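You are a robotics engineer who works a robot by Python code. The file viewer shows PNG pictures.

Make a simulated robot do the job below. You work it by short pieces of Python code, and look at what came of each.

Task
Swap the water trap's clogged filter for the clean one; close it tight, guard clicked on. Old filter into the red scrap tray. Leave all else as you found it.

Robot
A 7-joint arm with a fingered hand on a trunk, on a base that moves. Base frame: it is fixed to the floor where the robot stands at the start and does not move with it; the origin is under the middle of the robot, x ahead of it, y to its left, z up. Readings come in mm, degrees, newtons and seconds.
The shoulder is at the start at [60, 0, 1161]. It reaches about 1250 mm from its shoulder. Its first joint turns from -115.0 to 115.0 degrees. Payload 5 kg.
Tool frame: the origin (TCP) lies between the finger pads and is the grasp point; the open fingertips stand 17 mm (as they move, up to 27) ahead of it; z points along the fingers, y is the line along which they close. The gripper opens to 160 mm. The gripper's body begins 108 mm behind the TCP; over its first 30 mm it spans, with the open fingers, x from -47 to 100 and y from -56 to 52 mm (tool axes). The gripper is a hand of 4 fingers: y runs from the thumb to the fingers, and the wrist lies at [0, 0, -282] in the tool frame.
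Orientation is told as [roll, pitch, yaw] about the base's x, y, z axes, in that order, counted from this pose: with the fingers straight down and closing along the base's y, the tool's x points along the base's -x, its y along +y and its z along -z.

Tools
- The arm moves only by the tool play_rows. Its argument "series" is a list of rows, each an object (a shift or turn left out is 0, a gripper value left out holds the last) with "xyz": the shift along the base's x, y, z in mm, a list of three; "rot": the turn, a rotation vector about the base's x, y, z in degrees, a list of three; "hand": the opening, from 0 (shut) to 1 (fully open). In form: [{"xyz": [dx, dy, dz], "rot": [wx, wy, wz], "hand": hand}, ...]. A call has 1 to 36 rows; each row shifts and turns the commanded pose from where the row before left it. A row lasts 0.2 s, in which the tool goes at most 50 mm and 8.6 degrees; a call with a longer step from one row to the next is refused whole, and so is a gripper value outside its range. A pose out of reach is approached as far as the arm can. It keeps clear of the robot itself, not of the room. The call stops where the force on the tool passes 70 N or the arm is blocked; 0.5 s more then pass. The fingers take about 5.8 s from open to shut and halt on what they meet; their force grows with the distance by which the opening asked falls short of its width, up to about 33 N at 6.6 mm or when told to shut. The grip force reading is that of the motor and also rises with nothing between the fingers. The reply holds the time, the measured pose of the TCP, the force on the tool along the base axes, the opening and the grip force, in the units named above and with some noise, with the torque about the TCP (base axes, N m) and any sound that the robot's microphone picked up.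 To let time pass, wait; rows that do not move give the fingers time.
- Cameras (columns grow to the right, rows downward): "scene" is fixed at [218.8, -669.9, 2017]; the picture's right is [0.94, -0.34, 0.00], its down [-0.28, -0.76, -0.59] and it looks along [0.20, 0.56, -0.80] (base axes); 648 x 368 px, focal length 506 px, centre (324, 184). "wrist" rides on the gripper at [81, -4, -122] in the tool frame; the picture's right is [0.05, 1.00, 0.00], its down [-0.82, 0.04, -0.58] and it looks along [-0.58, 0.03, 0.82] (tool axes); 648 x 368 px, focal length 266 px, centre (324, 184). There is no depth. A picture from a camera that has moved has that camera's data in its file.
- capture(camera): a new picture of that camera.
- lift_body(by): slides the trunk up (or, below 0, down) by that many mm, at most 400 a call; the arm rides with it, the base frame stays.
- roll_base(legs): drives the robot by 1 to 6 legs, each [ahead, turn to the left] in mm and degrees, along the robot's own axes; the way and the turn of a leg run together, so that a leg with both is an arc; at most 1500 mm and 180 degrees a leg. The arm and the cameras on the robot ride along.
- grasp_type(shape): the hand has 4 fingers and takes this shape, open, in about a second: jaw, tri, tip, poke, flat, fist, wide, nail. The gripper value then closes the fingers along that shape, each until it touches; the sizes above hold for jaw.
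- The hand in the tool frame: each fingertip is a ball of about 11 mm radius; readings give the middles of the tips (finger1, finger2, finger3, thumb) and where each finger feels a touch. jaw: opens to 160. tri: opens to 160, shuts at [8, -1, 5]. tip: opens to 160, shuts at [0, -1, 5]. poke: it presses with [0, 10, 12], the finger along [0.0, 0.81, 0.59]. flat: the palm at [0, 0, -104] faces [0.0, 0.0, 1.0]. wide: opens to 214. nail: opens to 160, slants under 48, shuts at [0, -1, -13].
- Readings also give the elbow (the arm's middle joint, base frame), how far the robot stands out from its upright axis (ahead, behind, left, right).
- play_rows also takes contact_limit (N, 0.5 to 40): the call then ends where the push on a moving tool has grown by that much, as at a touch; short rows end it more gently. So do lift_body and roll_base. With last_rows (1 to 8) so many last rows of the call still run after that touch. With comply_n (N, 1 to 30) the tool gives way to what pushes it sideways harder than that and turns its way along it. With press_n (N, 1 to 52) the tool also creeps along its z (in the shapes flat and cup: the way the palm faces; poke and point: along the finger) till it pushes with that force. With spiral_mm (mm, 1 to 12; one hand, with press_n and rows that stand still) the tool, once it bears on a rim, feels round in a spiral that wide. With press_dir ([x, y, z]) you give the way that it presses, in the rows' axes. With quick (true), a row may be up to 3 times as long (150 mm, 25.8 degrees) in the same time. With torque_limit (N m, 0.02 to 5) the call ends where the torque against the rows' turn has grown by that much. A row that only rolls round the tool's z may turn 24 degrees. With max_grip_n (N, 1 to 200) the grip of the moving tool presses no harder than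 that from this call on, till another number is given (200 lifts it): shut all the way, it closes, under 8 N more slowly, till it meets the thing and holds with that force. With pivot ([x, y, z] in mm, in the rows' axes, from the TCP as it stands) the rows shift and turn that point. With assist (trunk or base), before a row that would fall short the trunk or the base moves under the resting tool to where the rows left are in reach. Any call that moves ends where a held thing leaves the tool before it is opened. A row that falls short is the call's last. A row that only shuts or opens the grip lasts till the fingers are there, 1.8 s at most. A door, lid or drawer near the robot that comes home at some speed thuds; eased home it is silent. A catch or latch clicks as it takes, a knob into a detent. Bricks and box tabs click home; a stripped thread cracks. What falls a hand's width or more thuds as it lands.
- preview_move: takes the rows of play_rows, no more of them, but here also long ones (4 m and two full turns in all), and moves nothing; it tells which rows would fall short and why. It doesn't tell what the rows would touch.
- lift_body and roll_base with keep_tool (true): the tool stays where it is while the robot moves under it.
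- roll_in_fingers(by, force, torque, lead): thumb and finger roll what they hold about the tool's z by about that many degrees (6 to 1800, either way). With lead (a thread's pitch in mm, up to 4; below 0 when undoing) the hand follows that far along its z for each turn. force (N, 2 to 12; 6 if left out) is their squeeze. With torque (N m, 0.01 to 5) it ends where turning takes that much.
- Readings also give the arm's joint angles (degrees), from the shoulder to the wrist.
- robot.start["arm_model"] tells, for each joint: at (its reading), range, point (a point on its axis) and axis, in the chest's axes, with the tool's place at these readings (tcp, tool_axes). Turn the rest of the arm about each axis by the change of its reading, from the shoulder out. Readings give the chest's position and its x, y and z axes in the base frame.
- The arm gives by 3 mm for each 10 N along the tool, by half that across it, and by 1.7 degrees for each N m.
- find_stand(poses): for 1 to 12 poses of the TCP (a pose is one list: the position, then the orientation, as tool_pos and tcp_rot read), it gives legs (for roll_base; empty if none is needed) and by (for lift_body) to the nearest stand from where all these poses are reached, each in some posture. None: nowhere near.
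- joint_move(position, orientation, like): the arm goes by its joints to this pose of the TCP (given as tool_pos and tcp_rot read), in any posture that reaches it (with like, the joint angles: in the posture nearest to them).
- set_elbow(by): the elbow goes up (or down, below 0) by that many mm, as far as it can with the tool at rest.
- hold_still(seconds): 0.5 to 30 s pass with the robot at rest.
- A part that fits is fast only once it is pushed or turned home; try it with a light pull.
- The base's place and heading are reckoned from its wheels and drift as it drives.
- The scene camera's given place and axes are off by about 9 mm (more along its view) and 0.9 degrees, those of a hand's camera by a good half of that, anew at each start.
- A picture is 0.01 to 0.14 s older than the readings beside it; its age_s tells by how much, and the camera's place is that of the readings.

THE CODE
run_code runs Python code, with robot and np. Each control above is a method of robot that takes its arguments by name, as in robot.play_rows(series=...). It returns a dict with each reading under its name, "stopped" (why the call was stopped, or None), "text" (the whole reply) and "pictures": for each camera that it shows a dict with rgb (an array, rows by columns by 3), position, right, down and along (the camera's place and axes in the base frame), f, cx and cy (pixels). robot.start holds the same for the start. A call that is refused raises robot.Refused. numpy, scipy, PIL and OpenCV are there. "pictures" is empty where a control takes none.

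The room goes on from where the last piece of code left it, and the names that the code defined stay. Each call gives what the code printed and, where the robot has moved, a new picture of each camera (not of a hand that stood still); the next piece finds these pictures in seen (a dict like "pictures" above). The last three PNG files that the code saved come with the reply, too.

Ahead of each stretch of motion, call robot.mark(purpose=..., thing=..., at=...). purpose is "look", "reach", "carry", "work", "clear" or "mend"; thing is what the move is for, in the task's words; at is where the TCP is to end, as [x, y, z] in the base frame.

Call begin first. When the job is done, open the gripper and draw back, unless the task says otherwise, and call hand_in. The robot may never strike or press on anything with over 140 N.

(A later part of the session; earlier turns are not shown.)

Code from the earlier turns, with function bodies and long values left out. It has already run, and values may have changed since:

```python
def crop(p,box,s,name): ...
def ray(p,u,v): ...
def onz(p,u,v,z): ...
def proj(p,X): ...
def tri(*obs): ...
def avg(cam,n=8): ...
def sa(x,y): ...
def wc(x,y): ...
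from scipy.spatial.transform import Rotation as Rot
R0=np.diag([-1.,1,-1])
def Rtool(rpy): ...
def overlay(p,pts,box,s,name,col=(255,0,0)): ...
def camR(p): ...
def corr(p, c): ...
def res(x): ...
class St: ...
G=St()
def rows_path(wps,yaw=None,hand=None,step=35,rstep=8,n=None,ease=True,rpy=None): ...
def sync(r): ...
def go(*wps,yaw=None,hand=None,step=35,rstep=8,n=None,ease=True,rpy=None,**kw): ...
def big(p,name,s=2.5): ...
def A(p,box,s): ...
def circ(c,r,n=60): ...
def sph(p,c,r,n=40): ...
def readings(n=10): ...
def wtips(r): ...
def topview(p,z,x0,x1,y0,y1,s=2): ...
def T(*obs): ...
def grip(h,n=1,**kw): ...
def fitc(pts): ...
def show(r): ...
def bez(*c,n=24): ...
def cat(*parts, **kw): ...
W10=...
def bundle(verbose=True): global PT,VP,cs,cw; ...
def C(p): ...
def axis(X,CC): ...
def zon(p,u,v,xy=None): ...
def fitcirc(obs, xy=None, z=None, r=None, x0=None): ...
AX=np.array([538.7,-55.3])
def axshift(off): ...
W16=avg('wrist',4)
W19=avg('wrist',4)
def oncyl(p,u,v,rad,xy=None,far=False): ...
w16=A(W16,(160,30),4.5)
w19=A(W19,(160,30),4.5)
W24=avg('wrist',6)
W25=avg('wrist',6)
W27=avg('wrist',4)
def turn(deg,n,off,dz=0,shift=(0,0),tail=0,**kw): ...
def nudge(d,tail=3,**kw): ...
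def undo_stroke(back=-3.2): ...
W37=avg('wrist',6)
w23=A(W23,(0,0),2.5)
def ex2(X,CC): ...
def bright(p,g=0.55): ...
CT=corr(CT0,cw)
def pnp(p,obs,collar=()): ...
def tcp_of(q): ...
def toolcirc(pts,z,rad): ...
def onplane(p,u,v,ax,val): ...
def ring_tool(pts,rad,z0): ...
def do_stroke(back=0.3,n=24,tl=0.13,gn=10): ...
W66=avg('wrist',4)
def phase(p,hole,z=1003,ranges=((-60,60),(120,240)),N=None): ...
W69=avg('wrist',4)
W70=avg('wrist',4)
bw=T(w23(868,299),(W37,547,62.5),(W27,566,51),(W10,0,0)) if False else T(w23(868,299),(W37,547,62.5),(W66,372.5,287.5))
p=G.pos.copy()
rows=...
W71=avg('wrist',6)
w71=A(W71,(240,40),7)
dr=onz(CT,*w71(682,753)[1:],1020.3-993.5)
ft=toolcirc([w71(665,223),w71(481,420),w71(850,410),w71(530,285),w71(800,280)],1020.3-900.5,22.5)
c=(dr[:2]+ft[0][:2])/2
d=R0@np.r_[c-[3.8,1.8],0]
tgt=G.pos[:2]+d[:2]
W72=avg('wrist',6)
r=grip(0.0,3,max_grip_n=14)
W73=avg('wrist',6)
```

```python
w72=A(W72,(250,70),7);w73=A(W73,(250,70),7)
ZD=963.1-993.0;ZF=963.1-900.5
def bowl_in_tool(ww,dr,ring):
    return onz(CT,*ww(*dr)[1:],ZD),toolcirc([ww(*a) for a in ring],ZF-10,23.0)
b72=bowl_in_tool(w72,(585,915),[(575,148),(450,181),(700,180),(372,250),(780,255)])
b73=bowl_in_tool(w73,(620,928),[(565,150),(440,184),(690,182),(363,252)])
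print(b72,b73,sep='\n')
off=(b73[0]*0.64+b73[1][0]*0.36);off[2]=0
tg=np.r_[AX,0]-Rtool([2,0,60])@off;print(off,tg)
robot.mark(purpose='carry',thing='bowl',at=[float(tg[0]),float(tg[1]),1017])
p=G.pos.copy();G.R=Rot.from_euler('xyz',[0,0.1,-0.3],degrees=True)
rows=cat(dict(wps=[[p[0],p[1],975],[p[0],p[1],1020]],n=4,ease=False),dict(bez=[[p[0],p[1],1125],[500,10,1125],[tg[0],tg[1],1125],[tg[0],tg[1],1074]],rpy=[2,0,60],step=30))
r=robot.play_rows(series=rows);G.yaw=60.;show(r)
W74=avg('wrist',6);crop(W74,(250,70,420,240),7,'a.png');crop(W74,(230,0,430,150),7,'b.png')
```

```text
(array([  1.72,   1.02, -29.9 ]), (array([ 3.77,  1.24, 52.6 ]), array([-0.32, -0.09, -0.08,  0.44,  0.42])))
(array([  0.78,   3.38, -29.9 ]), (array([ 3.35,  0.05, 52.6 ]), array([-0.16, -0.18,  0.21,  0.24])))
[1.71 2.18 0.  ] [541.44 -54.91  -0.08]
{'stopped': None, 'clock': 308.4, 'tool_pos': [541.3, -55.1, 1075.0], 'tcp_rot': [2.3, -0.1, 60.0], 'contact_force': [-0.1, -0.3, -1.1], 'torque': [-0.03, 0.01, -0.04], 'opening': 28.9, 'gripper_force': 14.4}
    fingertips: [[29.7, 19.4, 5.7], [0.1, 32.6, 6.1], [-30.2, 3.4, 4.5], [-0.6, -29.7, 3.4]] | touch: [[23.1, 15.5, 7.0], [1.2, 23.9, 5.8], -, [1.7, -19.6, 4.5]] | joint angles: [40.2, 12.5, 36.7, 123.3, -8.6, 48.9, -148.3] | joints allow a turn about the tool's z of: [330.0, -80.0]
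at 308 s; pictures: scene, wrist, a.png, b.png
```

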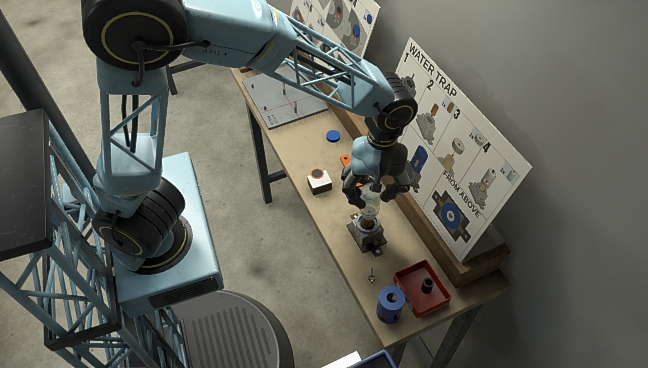

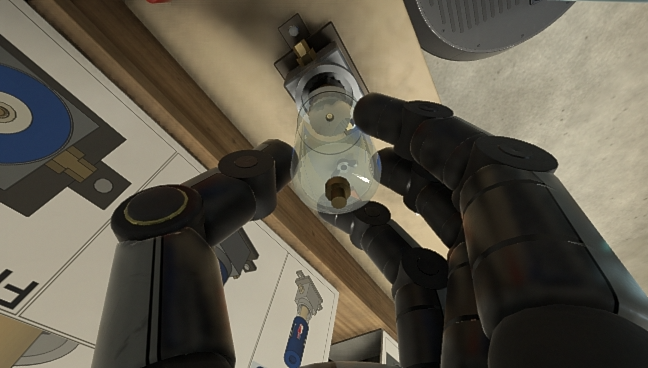

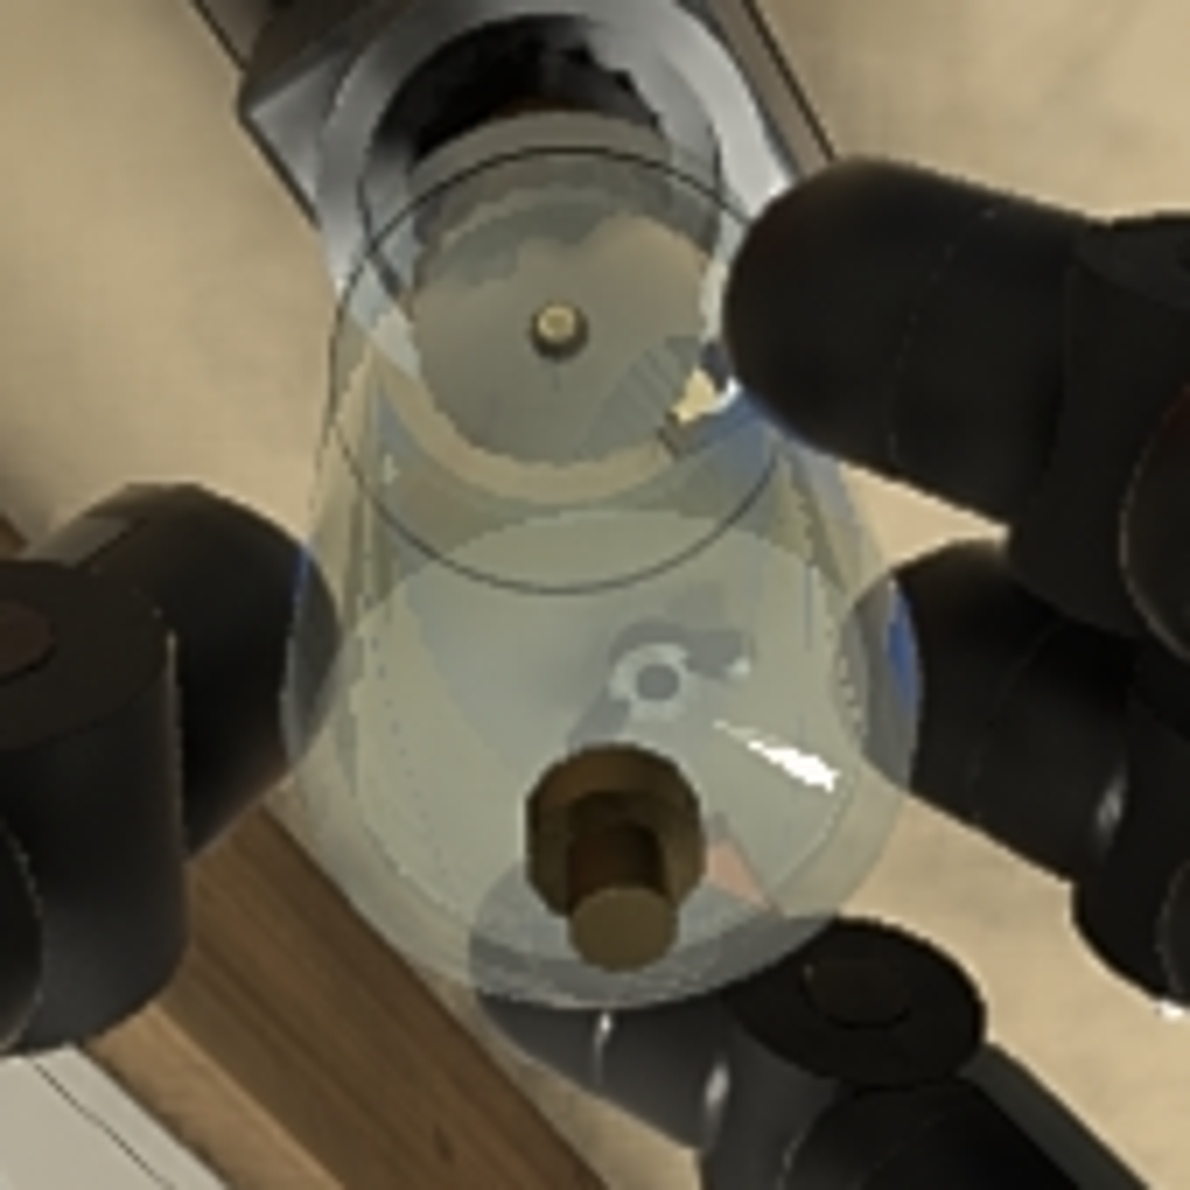

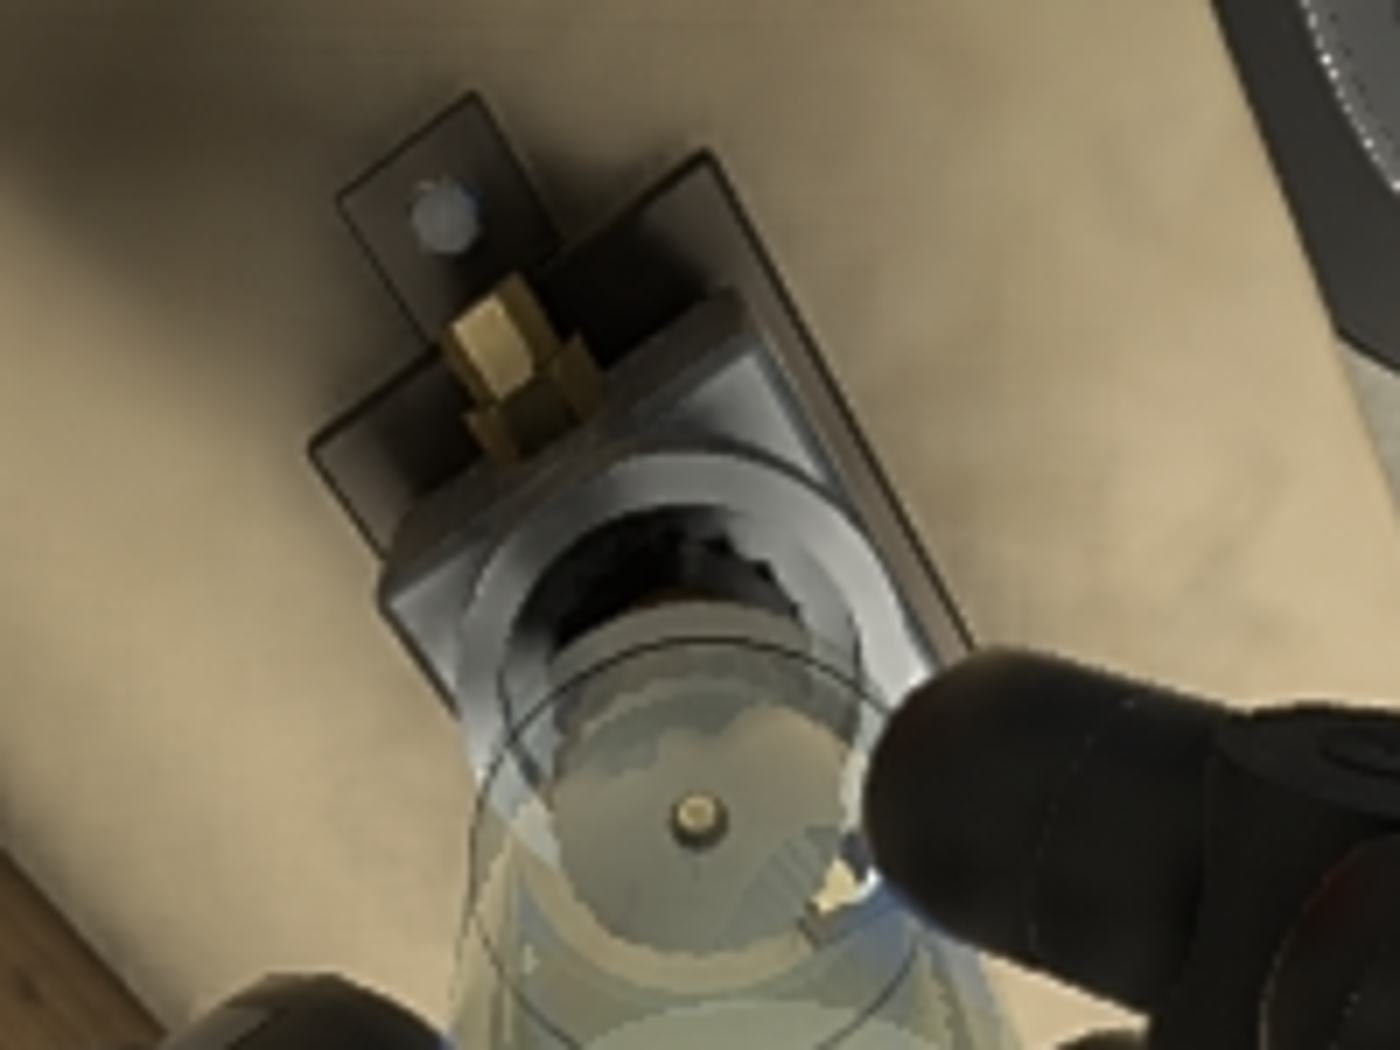

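```python
w74=A(W74,(250,70),7);w74b=A(W74,(230,0),7)
# reference: bowl threaded in the collar (W16) and standing free in it (W19)
def zon2(q,u,v):
    o,d=ray(q,u,v);t=((AX-o[:2])@d[:2])/(d[:2]@d[:2]);return o+d*t
def oncyl2(q,u,v,rad,xy=None,far=False):
    xy=AX if xy is None else xy
    o,d=ray(q,u,v);a=d[:2]@d[:2];b=2*(o[:2]-xy)@d[:2];c=(o[:2]-xy)@(o[:2]-xy)-rad*rad
    return o+d*(-b+(1 if far else -1)*np.sqrt(b*b-4*a*c))/2/a
q=pnp(W16,[('pl1',w16(1021,117)),('pl2',w16(524,141)),('boltn',w16(484,333)),('boltf',w16(1073,300)),('pl3',w16(568,489))]);print(tcp_of(q)[0],zon2(q,*w16(808,791)[1:]),oncyl2(q,*w16(778,295)[1:],22.6))
q=pnp(W19,[('pl1',w19(1013,112)),('pl2',w19(527,136)),('boltn',w19(489,324)),('boltf',w19(1062,293)),('pl3',w19(571,478))]);print(tcp_of(q)[0],zon2(q,*w19(810,791)[1:]),oncyl2(q,*w19(778,295)[1:],22.6))
q=pnp(W74,[('pl2',w74b(709,155)),('pl3',w74b(306,455)),('boltn',w74b(446,219)),('stud',w74b(698,812))],[w74b(680,452),w74b(455,690)])
t,R=tcp_of(q);print(t,G.pos)
print(ring_tool([w74(562,150),w74(563,594),w74(329,375),w74(440,184),w74(690,184),w74(400,532),w74(720,535)],22.6,53))
print(toolcirc([w72(575,111)],62.6,22.5),onz(CT,*w72(575,111)[1:],62.6)[0]-22.5)
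```

```text
pnp 8.3 [ 1.29  0.45 -1.3 ] [-0.01  0.    0.05]
[ 541.37  -58.58 1014.23] [ 538.7  -55.3 1048.7] [516.26 -57.97 966.34]
pnp 5.7 [ 1.12 -0.27 -0.67] [-0.01 -0.02  0.05]
[ 540.82  -58.06 1020.54] [ 538.58  -54.47 1054.44] [516.2  -57.46 971.19]
pnp 4.6 [-0.04 -0.14 -0.32] [ 0.03 -0.04 -0.04]
[ 541.91  -56.16 1073.82] [ 541.44  -54.91 1074.  ]
(array([ 5.19,  0.06, 46.66]), array([ 0.16,  0.26,  0.06,  0.15,  0.17,  0.09,  0.17, -0.95]))
(array([ 4.53,  0.81, 62.6 ]), array([0.])) 4.512684362117291
at 308 s; pictures: none, as the robot has not moved
```

```python
FOOT=np.array([4.4,-0.35,62.3]);DRN=np.array([4.3,3.0,-34.3])
print(t+R@FOOT,t+R@DRN)
d=AX-(t+R@FOOT)[:2];print(d)
tgt=G.pos[:2]+d
rows=cat(dict(wps=[[*tgt,1071]],n=2,ease=False),dict(wps=[[*tgt,1026]],n=9,ease=False))
r=robot.play_rows(series=rows,contact_limit=3);show(r)
if r['stopped']: sync(r)
W75=avg('wrist',6);crop(bright(W75,.75),(250,10,420,180),7,'a.png')
```

```text
[ 537.85  -58.95 1011.55] [ 538.37  -59.05 1108.21]
[0.85 3.65]
{'stopped': None, 'clock': 311.1, 'tool_pos': [541.7, -52.3, 1027.4], 'tcp_rot': [2.2, 0.0, 59.9], 'contact_force': [-0.5, -0.3, 0.4], 'torque': [-0.02, -0.03, 0.0], 'opening': 29.3, 'gripper_force': 13.9}
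    fingertips: [[29.7, 19.4, 5.7], [0.1, 32.6, 6.1], [-30.2, 3.4, 4.5], [-0.6, -29.7, 3.4]] | touch: [[22.4, 15.9, 5.8], [0.9, 24.5, 5.9], -, [1.7, -20.3, 3.9]] | joint angles: [38.7, 17.3, 36.4, 125.6, -13.5, 43.1, -143.2] | joints allow a turn about the tool's z of: [360.0, -80.0]
at 311 s; pictures: scene, wrist, a.png
```

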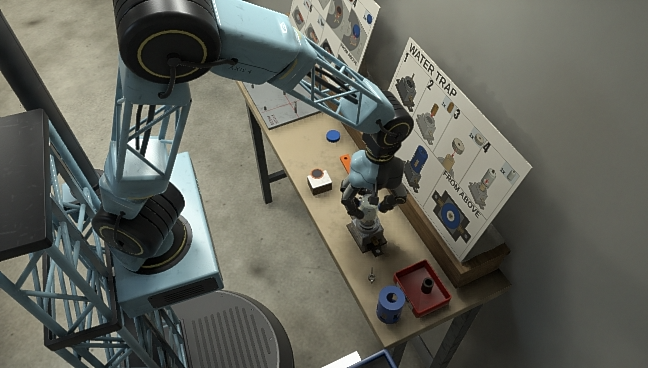

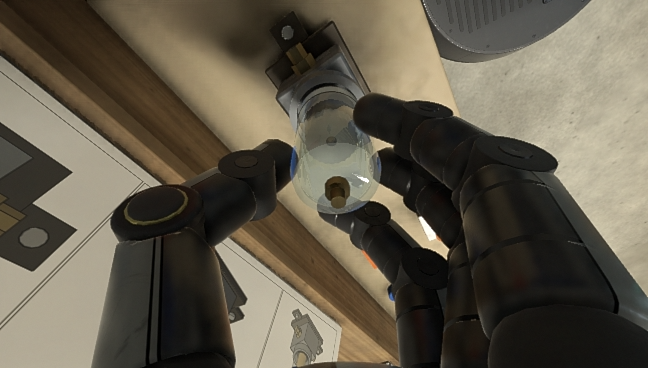

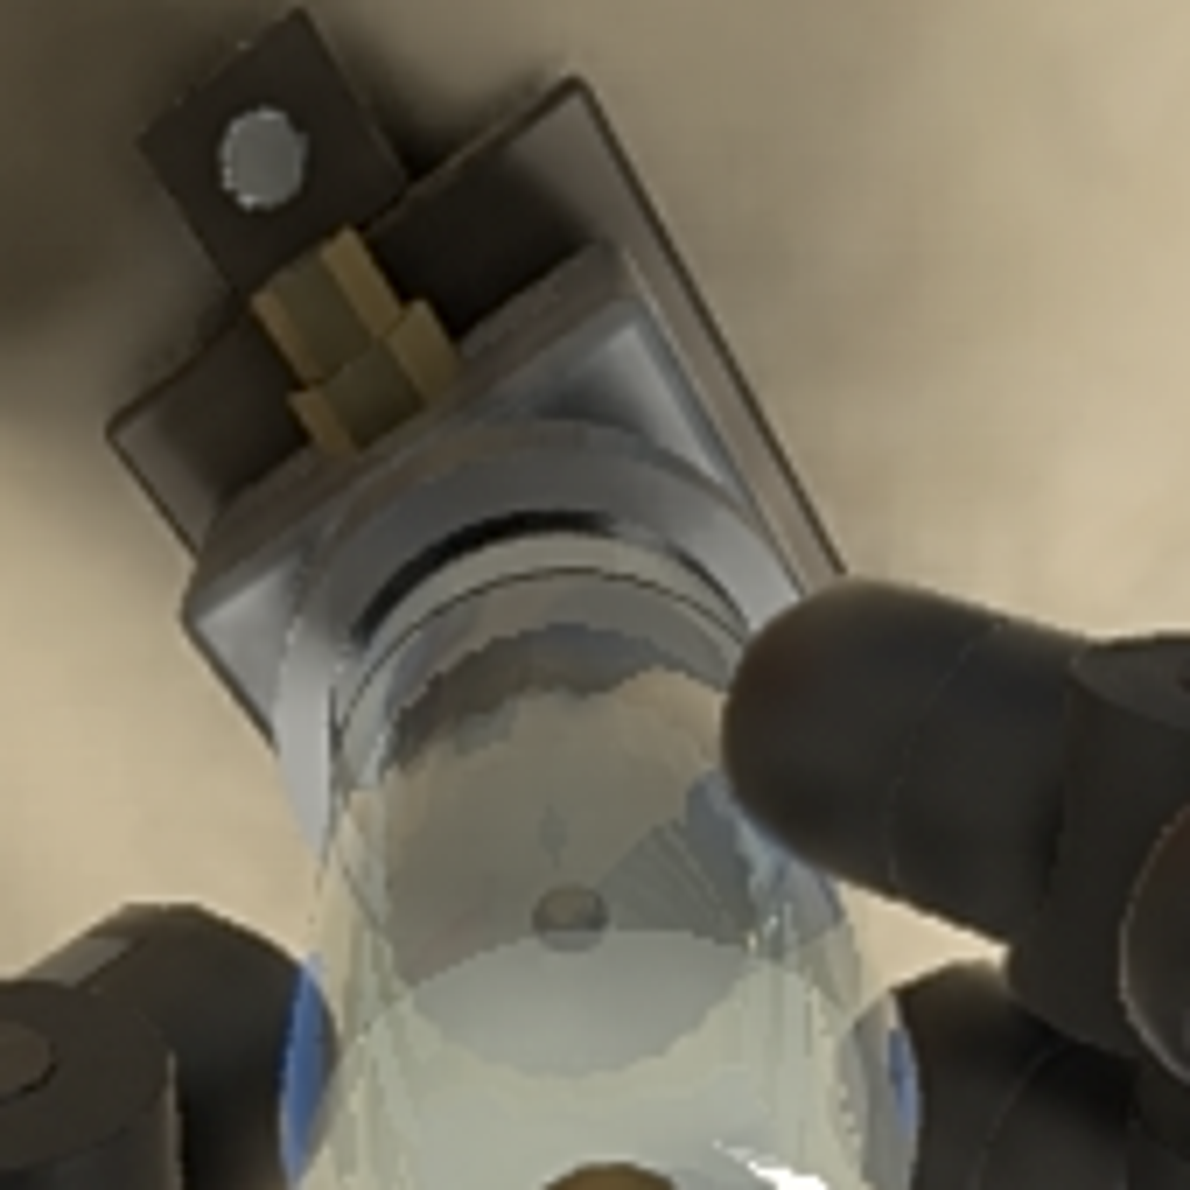

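```python
w75=A(W75,(250,10),7)
q=pnp(W75,[('pl2',w75(578,83)),('pl3',w75(104,433)),('boltn',w75(264,161)),('stud',w75(570,908))],[w75(550,450),w75(274,735)])
t,R=tcp_of(q);foot=t+R@FOOT;print(t,G.pos,foot,t+R@DRN)
print('collar inner near/left',np.linalg.norm(onz(q,*w75(553,511)[1:],959.7)[:2]-AX),np.linalg.norm(onz(q,*w75(329,735)[1:],959.7)[:2]-AX))
d=AX-foot[:2];print(d)
if np.abs(d).max()<2.2:
    tgt=G.pos[:2]+d
    r=go([*tgt,1024.5],[*tgt,1010],step=1.2,ease=False,contact_limit=3.5)
    W76=avg('wrist',6);crop(bright(W76,.75),(250,10,420,180),7,'a.png');crop(W76,(250,70,420,240),7,'b.png')
```

```text
pnp 2.2 [-0.03 -0.66 -0.12] [ 0.01 -0.03 -0.05]
[ 542.36  -51.99 1025.05] [ 542.29  -51.26 1026.  ] [538.41 -54.81 962.77] [ 538.74  -54.85 1059.44]
collar inner near/left 23.40682204774663 23.2990390034562
[ 0.29 -0.49]
{'stopped': "stopped in row 11: the force on the tool changed by as much as was asked; the commanded pose now lies on the row's line, as far along as the tool got", 'clock': 313.9, 'tool_pos': [543.2, -51.9, 1014.7], 'tcp_rot': [2.0, 0.0, 60.0], 'contact_force': [-1.5, -0.8, 1.3], 'torque': [-0.01, -0.11, -0.01], 'opening': 27.8, 'gripper_force': 13.9}
    fingertips: [[29.7, 19.4, 5.7], [0.1, 32.6, 6.1], [-30.2, 3.4, 4.5], [-0.2, -30.2, 3.8]] | touch: [[23.3, 16.0, 5.6], [0.8, 23.9, 5.8], -, [0.6, -20.0, 4.1]] | joint angles: [38.1, 18.3, 35.8, 126.1, -14.6, 41.7, -142.3] | joints allow a turn about the tool's z of: [360.0, -80.0] | stopped in row 11: the force on the tool changed by as much as was asked; the commanded pose now lies on the row's line, as far along as the tool got
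at 314 s; pictures: scene, wrist, a.png, b.png
```

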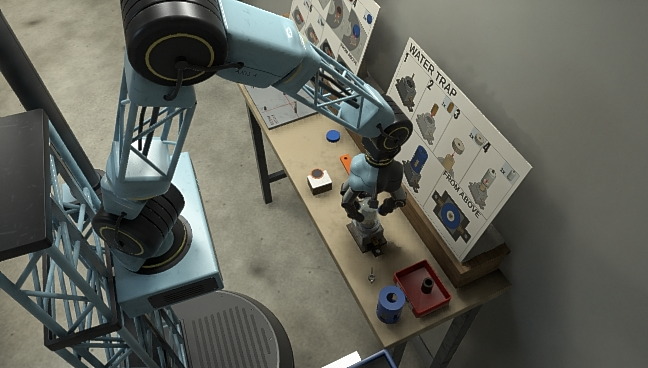

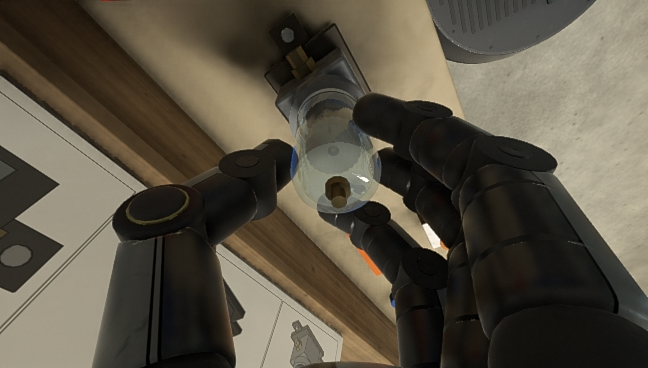

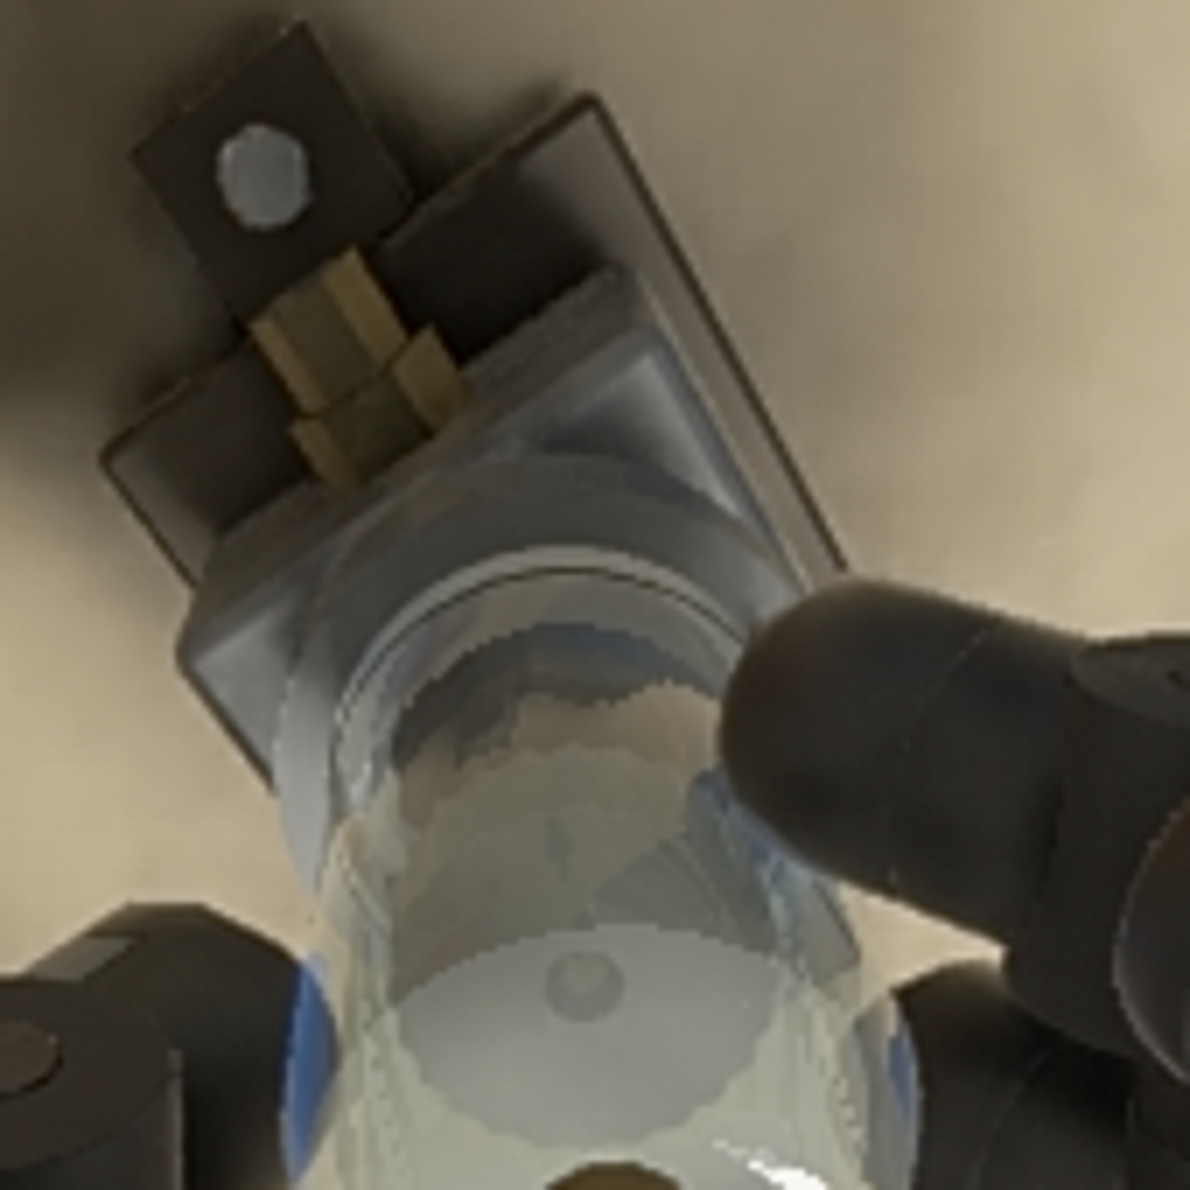

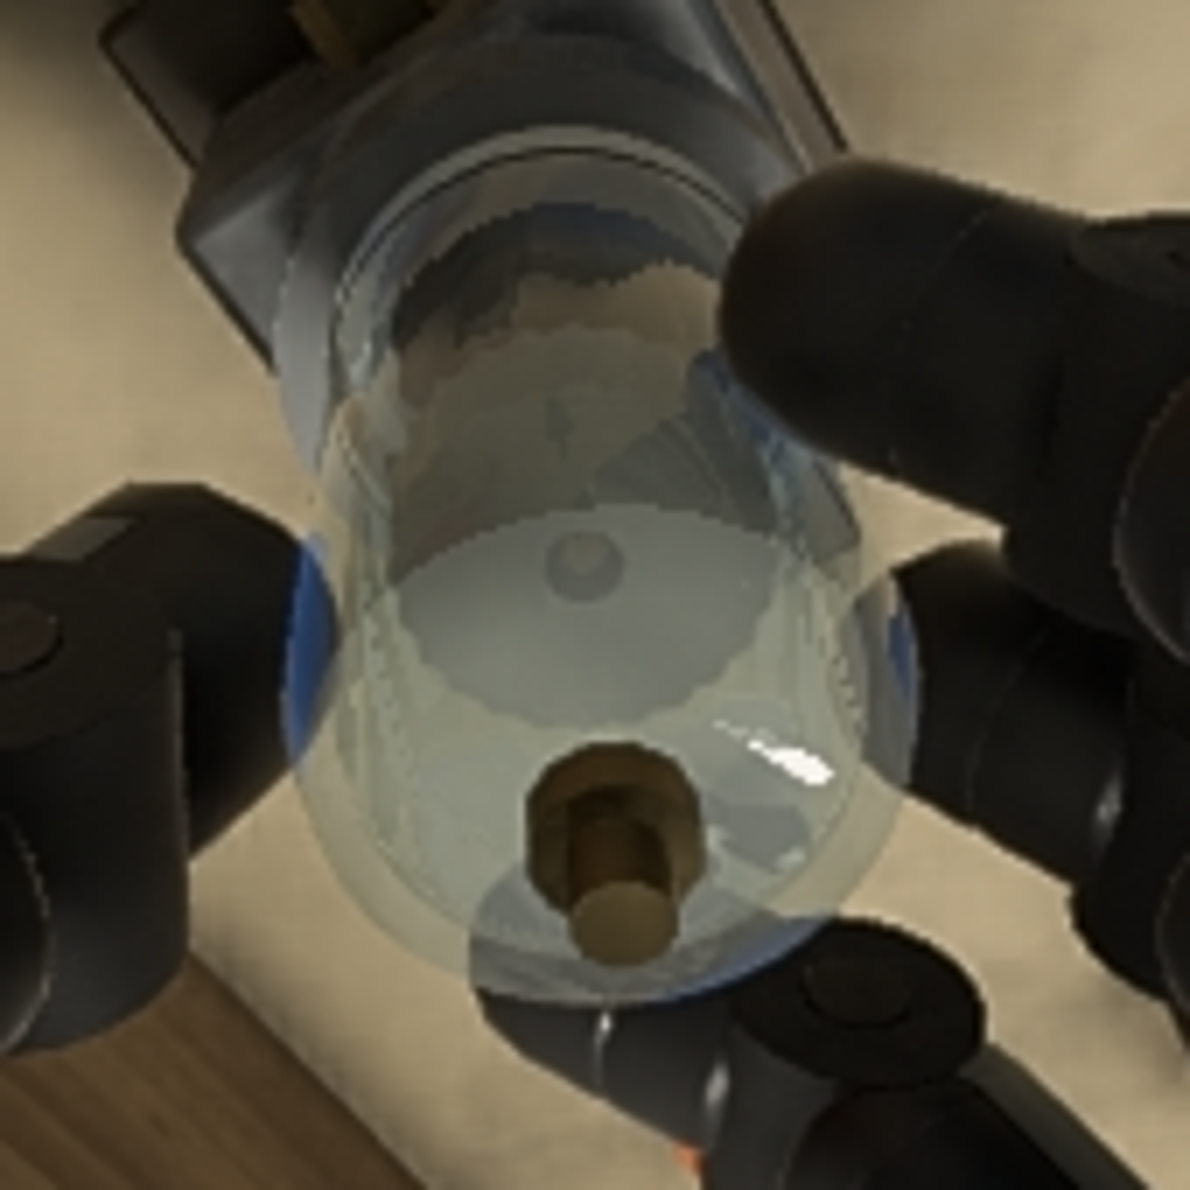

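```python
robot.mark(purpose='work',thing='bowl',at=[538.7,-55.3,1011])
BO=(4.5,1.8)
try: r=turn(-315,24,BO,dz=-2.3,shift=(-.5,-.2),tail=3,torque_limit=0.25)
except robot.Refused as e:
    print(e); r=turn(-288,34,BO,dz=-2.2,shift=(-.5,-.2),tail=2,torque_limit=0.25)
W77=avg('wrist',6);crop(bright(W77,.75),(250,10,420,180),7,'a.png')
```

```text
{'stopped': None, 'clock': 319.4, 'tool_pos': [539.9, -51.1, 1012.8], 'tcp_rot': [1.9, -0.2, 104.5], 'contact_force': [-1.6, -2.7, 0.0], 'torque': [-0.02, -0.04, 0.03], 'opening': 27.6, 'gripper_force': 14.4}
    mean force: [-2.05, -2.33, -0.29] | fingertips: [[29.7, 19.4, 5.7], [0.1, 32.6, 6.1], [-30.3, 3.6, 3.2], [-0.2, -30.2, 3.8]] | touch: [[23.5, 15.3, 6.0], [2.0, 24.1, 7.0], -, [1.0, -20.2, 4.7]] | joint angles: [-17.9, 16.7, -26.7, 126.6, 10.5, 40.7, 149.4] | joints allow a turn about the tool's z of: [70.0, -360.0]
    cmd [ 539.47  -50.29 1012.4 ] -255.0
at 319 s; pictures: scene, wrist, a.png
```

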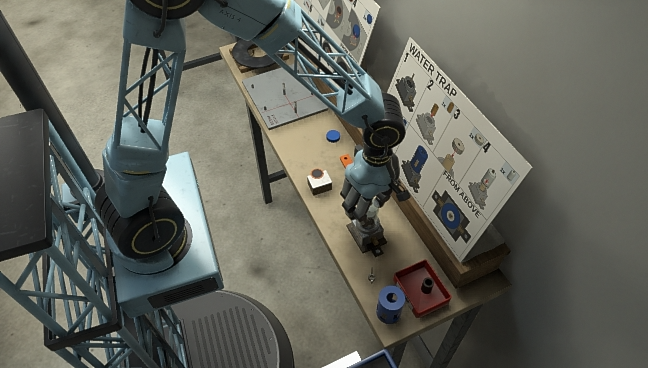

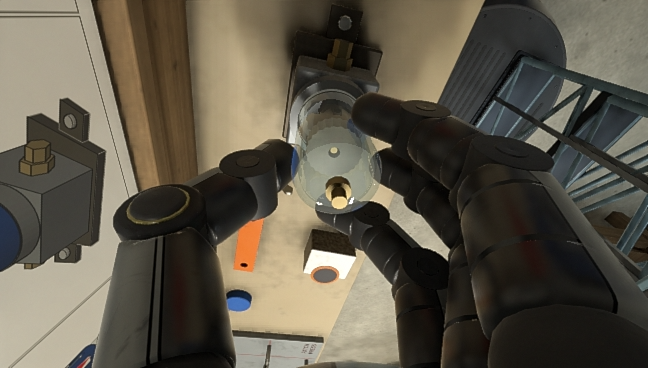

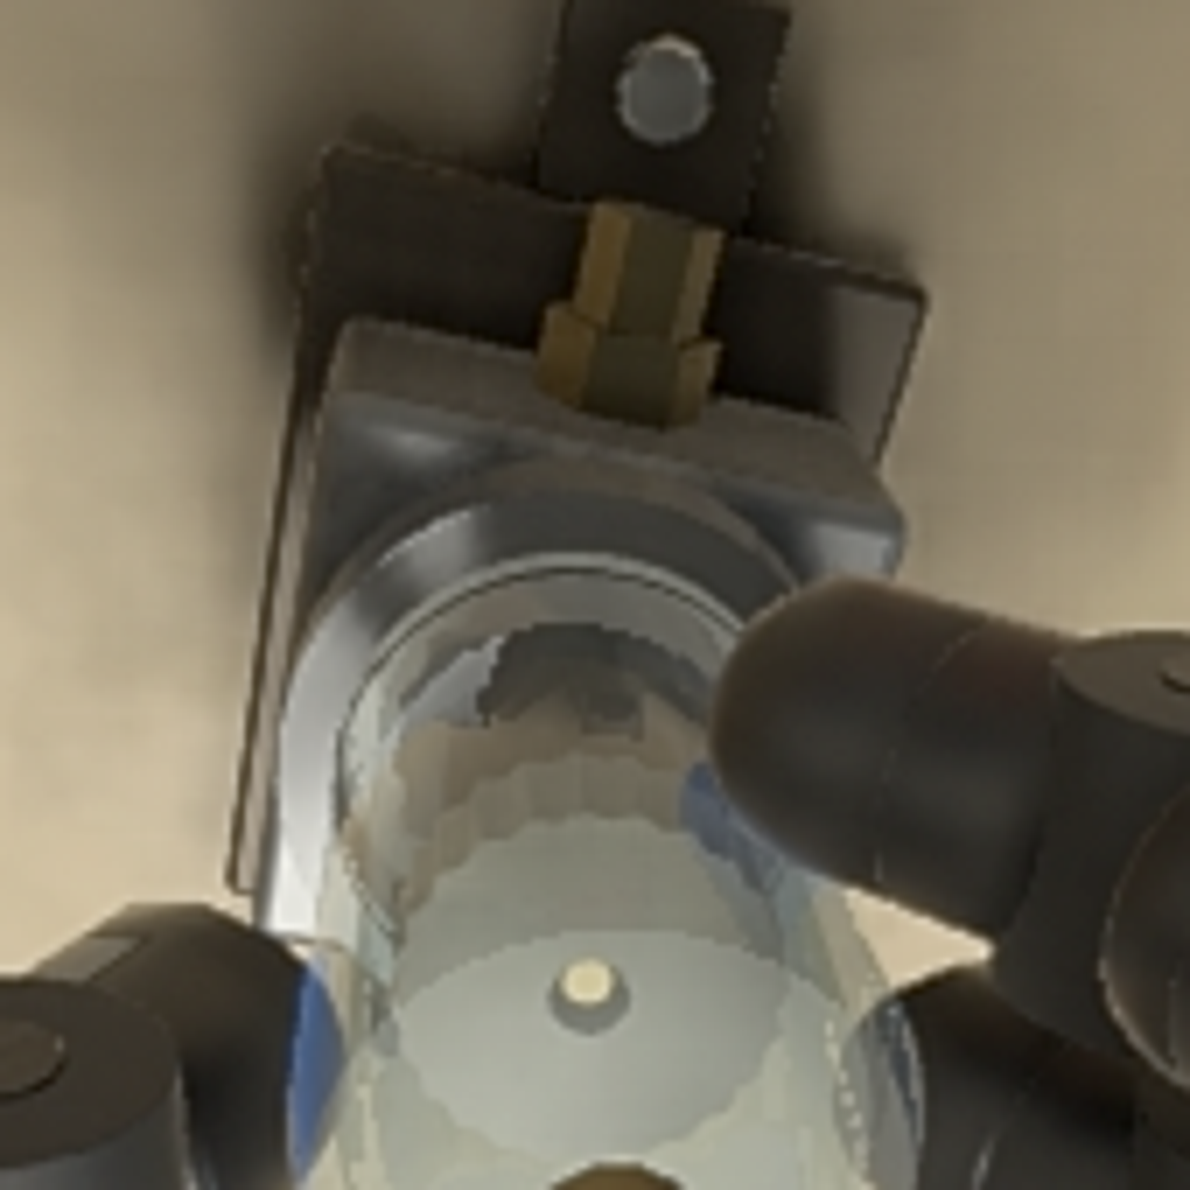

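```python
BO=(4.0,2.2)
r=grip(0.37,1)
G.R=Rot.from_euler('xyz',[2.0,-0.1,104.8],degrees=True);G.yaw=-255.2
rv=(Rot.from_euler('z',112,degrees=True)*G.R.inv()).as_rotvec(degrees=True)
pv=(G.R.as_matrix()@R0)@np.array([*BO,0]);sh=axshift(BO)
rows=[{'xyz':[float(sh[0]),float(sh[1]),0],'rot':[float(a) for a in rv]}]+[{'rot':[0,0,308/14]}]*14
r=robot.play_rows(series=rows,pivot=[float(a) for a in pv]);G.yaw=60.;G.R=Rot.from_euler('z',60,degrees=True)
G.pos=np.r_[AX,G.pos[2]]-(G.R.as_matrix()@R0)@np.array([*BO,0]);show(r)
r=grip(0.0,2,max_grip_n=22)
r=turn(-315,20,BO,dz=-2.0,tail=3,torque_limit=0.25)
W78=avg('wrist',6);crop(bright(W78,.75),(250,10,420,180),7,'a.png')
```

```text
{'stopped': None, 'clock': 321.1, 'tool_pos': [540.1, -49.0, 1012.8], 'tcp_rot': [2.0, -0.3, 104.8], 'contact_force': [0.6, 1.0, -0.5], 'torque': [0.02, 0.0, 0.01], 'opening': 62.4, 'gripper_force': 0.0}
    mean force: [-0.45, -1.65, 0.34] | fingertips: [[31.4, 40.8, 5.8], [1.2, 44.8, 6.4], [-31.0, 39.1, 6.3], [-0.1, -43.4, 4.2]] | joint angles: [-17.9, 16.8, -26.6, 126.5, 10.6, 40.8, 149.2] | joints allow a turn about the tool's z of: [70.0, -360.0]
{'stopped': None, 'clock': 325.0, 'tool_pos': [543.6, -52.7, 1011.3], 'tcp_rot': [0.1, 0.3, 60.4], 'contact_force': [0.5, -0.7, 0.4], 'torque': [-0.02, -0.01, -0.02], 'opening': 60.2, 'gripper_force': 0.2}
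    fingertips: [[31.4, 40.8, 5.8], [0.0, 41.1, 5.6], [-30.1, 39.9, 5.7], [-0.1, -43.4, 4.2]] | joint angles: [36.8, 17.5, 34.8, 127.4, -16.1, 39.4, -141.2] | joints allow a turn about the tool's z of: [360.0, -80.0]
{'stopped': None, 'clock': 328.1, 'tool_pos': [544.0, -53.1, 1011.1], 'tcp_rot': [0.1, 0.3, 60.1], 'contact_force': [1.2, -1.1, 0.4], 'torque': [0.03, 0.06, -0.05], 'opening': 28.4, 'gripper_force': 15.2}
    mean force: [0.01, -0.1, -0.02] | fingertips: [[30.3, 19.5, 7.0], [0.2, 32.7, 5.4], [-30.1, 2.5, 3.9], [-0.2, -29.9, 3.7]] | touch: [[23.9, 12.9, 6.3], [1.7, 23.6, 6.4], -, [1.8, -20.5, 4.4]] | joint angles: [36.8, 17.7, 34.6, 127.2, -16.0, 39.6, -140.9] | joints allow a turn about the tool's z of: [360.0, -80.0]
{'stopped': None, 'clock': 332.9, 'tool_pos': [539.8, -50.9, 1009.3], 'tcp_rot': [0.2, 0.1, 104.9], 'contact_force': [2.3, -2.1, 0.0], 'torque': [-0.04, 0.03, 0.02], 'opening': 27.3, 'gripper_force': 22.0}
    mean force: [2.03, -0.89, -0.16] | fingertips: [[30.2, 17.4, 6.9], [0.2, 32.7, 5.4], [-29.7, 0.5, 3.4], [-0.4, -29.3, 4.4]] | touch: [[23.5, 13.6, 7.2], [1.0, 25.5, 5.8], -, [2.0, -19.7, 3.4]] | joint angles: [-17.1, 16.2, -25.8, 127.8, 11.0, 38.3, 148.5] | joints allow a turn about the tool's z of: [70.0, -360.0]
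    cmd [ 539.79  -50.87 1010.4 ] -255.0
at 333 s; pictures: scene, wrist, a.png
```

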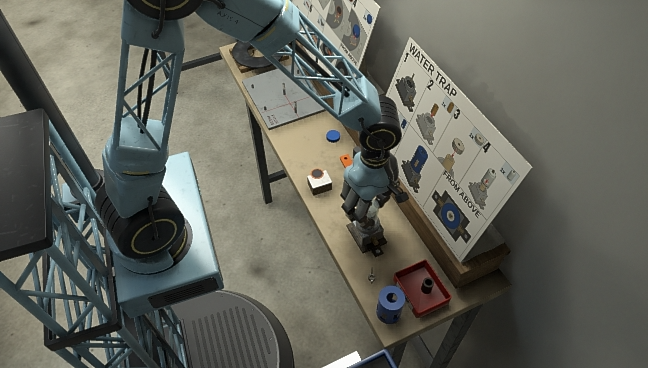

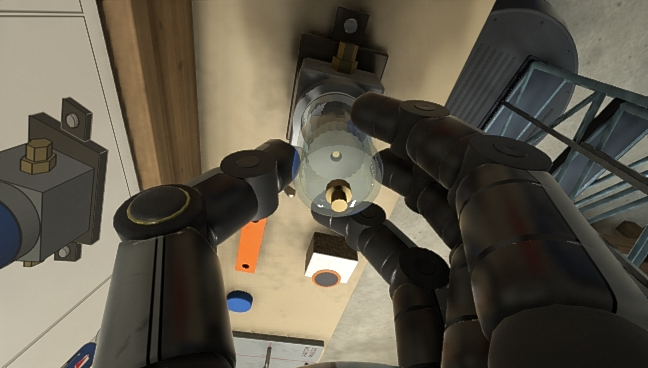

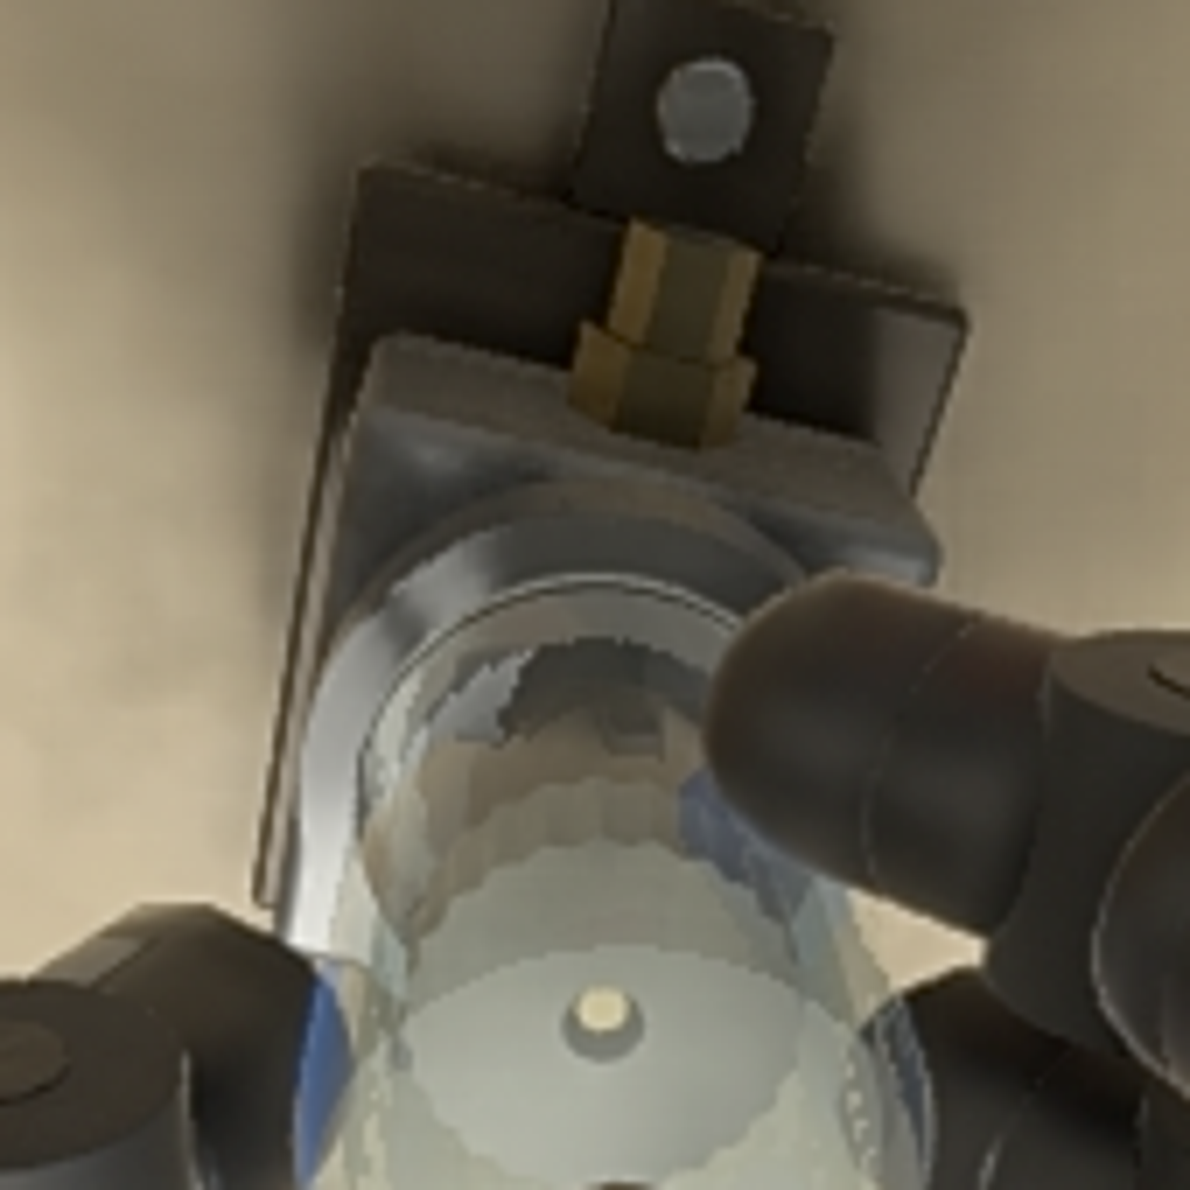

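```python
BO=(4.0,2.5)
r=grip(0.37,1)
r=turn(60-G.yaw,15,BO,shift=axshift(BO))
r=grip(0.0,3,max_grip_n=31)
r=turn(-190,33,BO,dz=-1.1,tail=3,torque_limit=0.3)
W79=avg('wrist',6);crop(bright(W79,.75),(250,70,420,240),7,'a.png')
```

```text
{'stopped': None, 'clock': 334.6, 'tool_pos': [539.7, -50.8, 1011.4], 'tcp_rot': [0.1, 0.1, 105.0], 'contact_force': [0.4, -0.8, -0.2], 'torque': [0.0, 0.01, 0.03], 'opening': 62.5, 'gripper_force': 0.0}
    mean force: [0.59, -0.65, -0.63] | fingertips: [[30.2, 39.6, 5.9], [0.1, 46.0, 5.4], [-29.8, 38.7, 5.9], [-0.2, -44.5, 3.9]] | joint angles: [-17.1, 16.0, -25.8, 127.8, 11.0, 38.2, 148.4] | joints allow a turn about the tool's z of: [70.0, -360.0]
{'stopped': None, 'clock': 338.4, 'tool_pos': [543.6, -53.8, 1011.4], 'tcp_rot': [0.0, 0.3, 60.3], 'contact_force': [0.6, -0.3, 0.0], 'torque': [-0.06, 0.0, -0.01], 'opening': 60.1, 'gripper_force': 0.0}
    fingertips: [[30.2, 39.6, 5.9], [0.0, 40.6, 5.9], [-29.6, 40.1, 5.6], [0.0, -43.2, 3.9]] | joint angles: [37.4, 17.8, 35.5, 127.3, -16.6, 39.3, -140.5] | joints allow a turn about the tool's z of: [360.0, -80.0]
    cmd [ 542.87  -53.09 1010.4 ] 60.0
{'stopped': None, 'clock': 341.8, 'tool_pos': [543.8, -54.1, 1010.2], 'tcp_rot': [0.0, 0.2, 59.8], 'contact_force': [4.0, -2.4, -0.6], 'torque': [0.0, 0.08, -0.02], 'opening': 26.7, 'gripper_force': 30.8}
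    mean force: [0.74, -0.84, 0.06] | fingertips: [[30.1, 19.5, 6.1], [-0.4, 34.6, 7.0], [-30.5, -3.7, -0.4], [0.4, -26.6, 2.9]] | touch: [[23.4, 15.9, 5.7], [0.5, 26.9, 5.7], -, [1.0, -18.1, 3.1]] | joint angles: [37.4, 18.0, 35.3, 127.1, -16.6, 39.4, -140.3] | joints allow a turn about the tool's z of: [360.0, -80.0]
{'stopped': 'stopped in row 16: the torque grew by the amount asked; the commanded pose is now the measured one', 'clock': 345.6, 'tool_pos': [541.2, -61.2, 1010.2], 'tcp_rot': [0.1, 0.6, -26.7], 'contact_force': [0.6, -2.7, 0.4], 'torque': [0.14, -0.06, -0.03], 'opening': 25.8, 'gripper_force': 31.4}
    fingertips: [[30.1, 19.5, 6.1], [-0.4, 34.6, 7.0], [-30.5, -3.7, -0.4], [-0.3, -26.1, 3.2]] | touch: [[23.5, 16.4, 5.8], [-0.2, 28.2, 5.9], -, [1.0, -16.3, 3.0]] | joint angles: [22.7, 15.6, 17.1, 127.5, -7.0, 38.2, -64.0] | joints allow a turn about the tool's z of: [300.0, -160.0] | stopped in row 16: the torque grew by the amount asked; the commanded pose is now the measured one
    cmd [ 541.2  -61.2 1010.2] -26.69999999999999
at 346 s; pictures: scene, wrist, a.png
```

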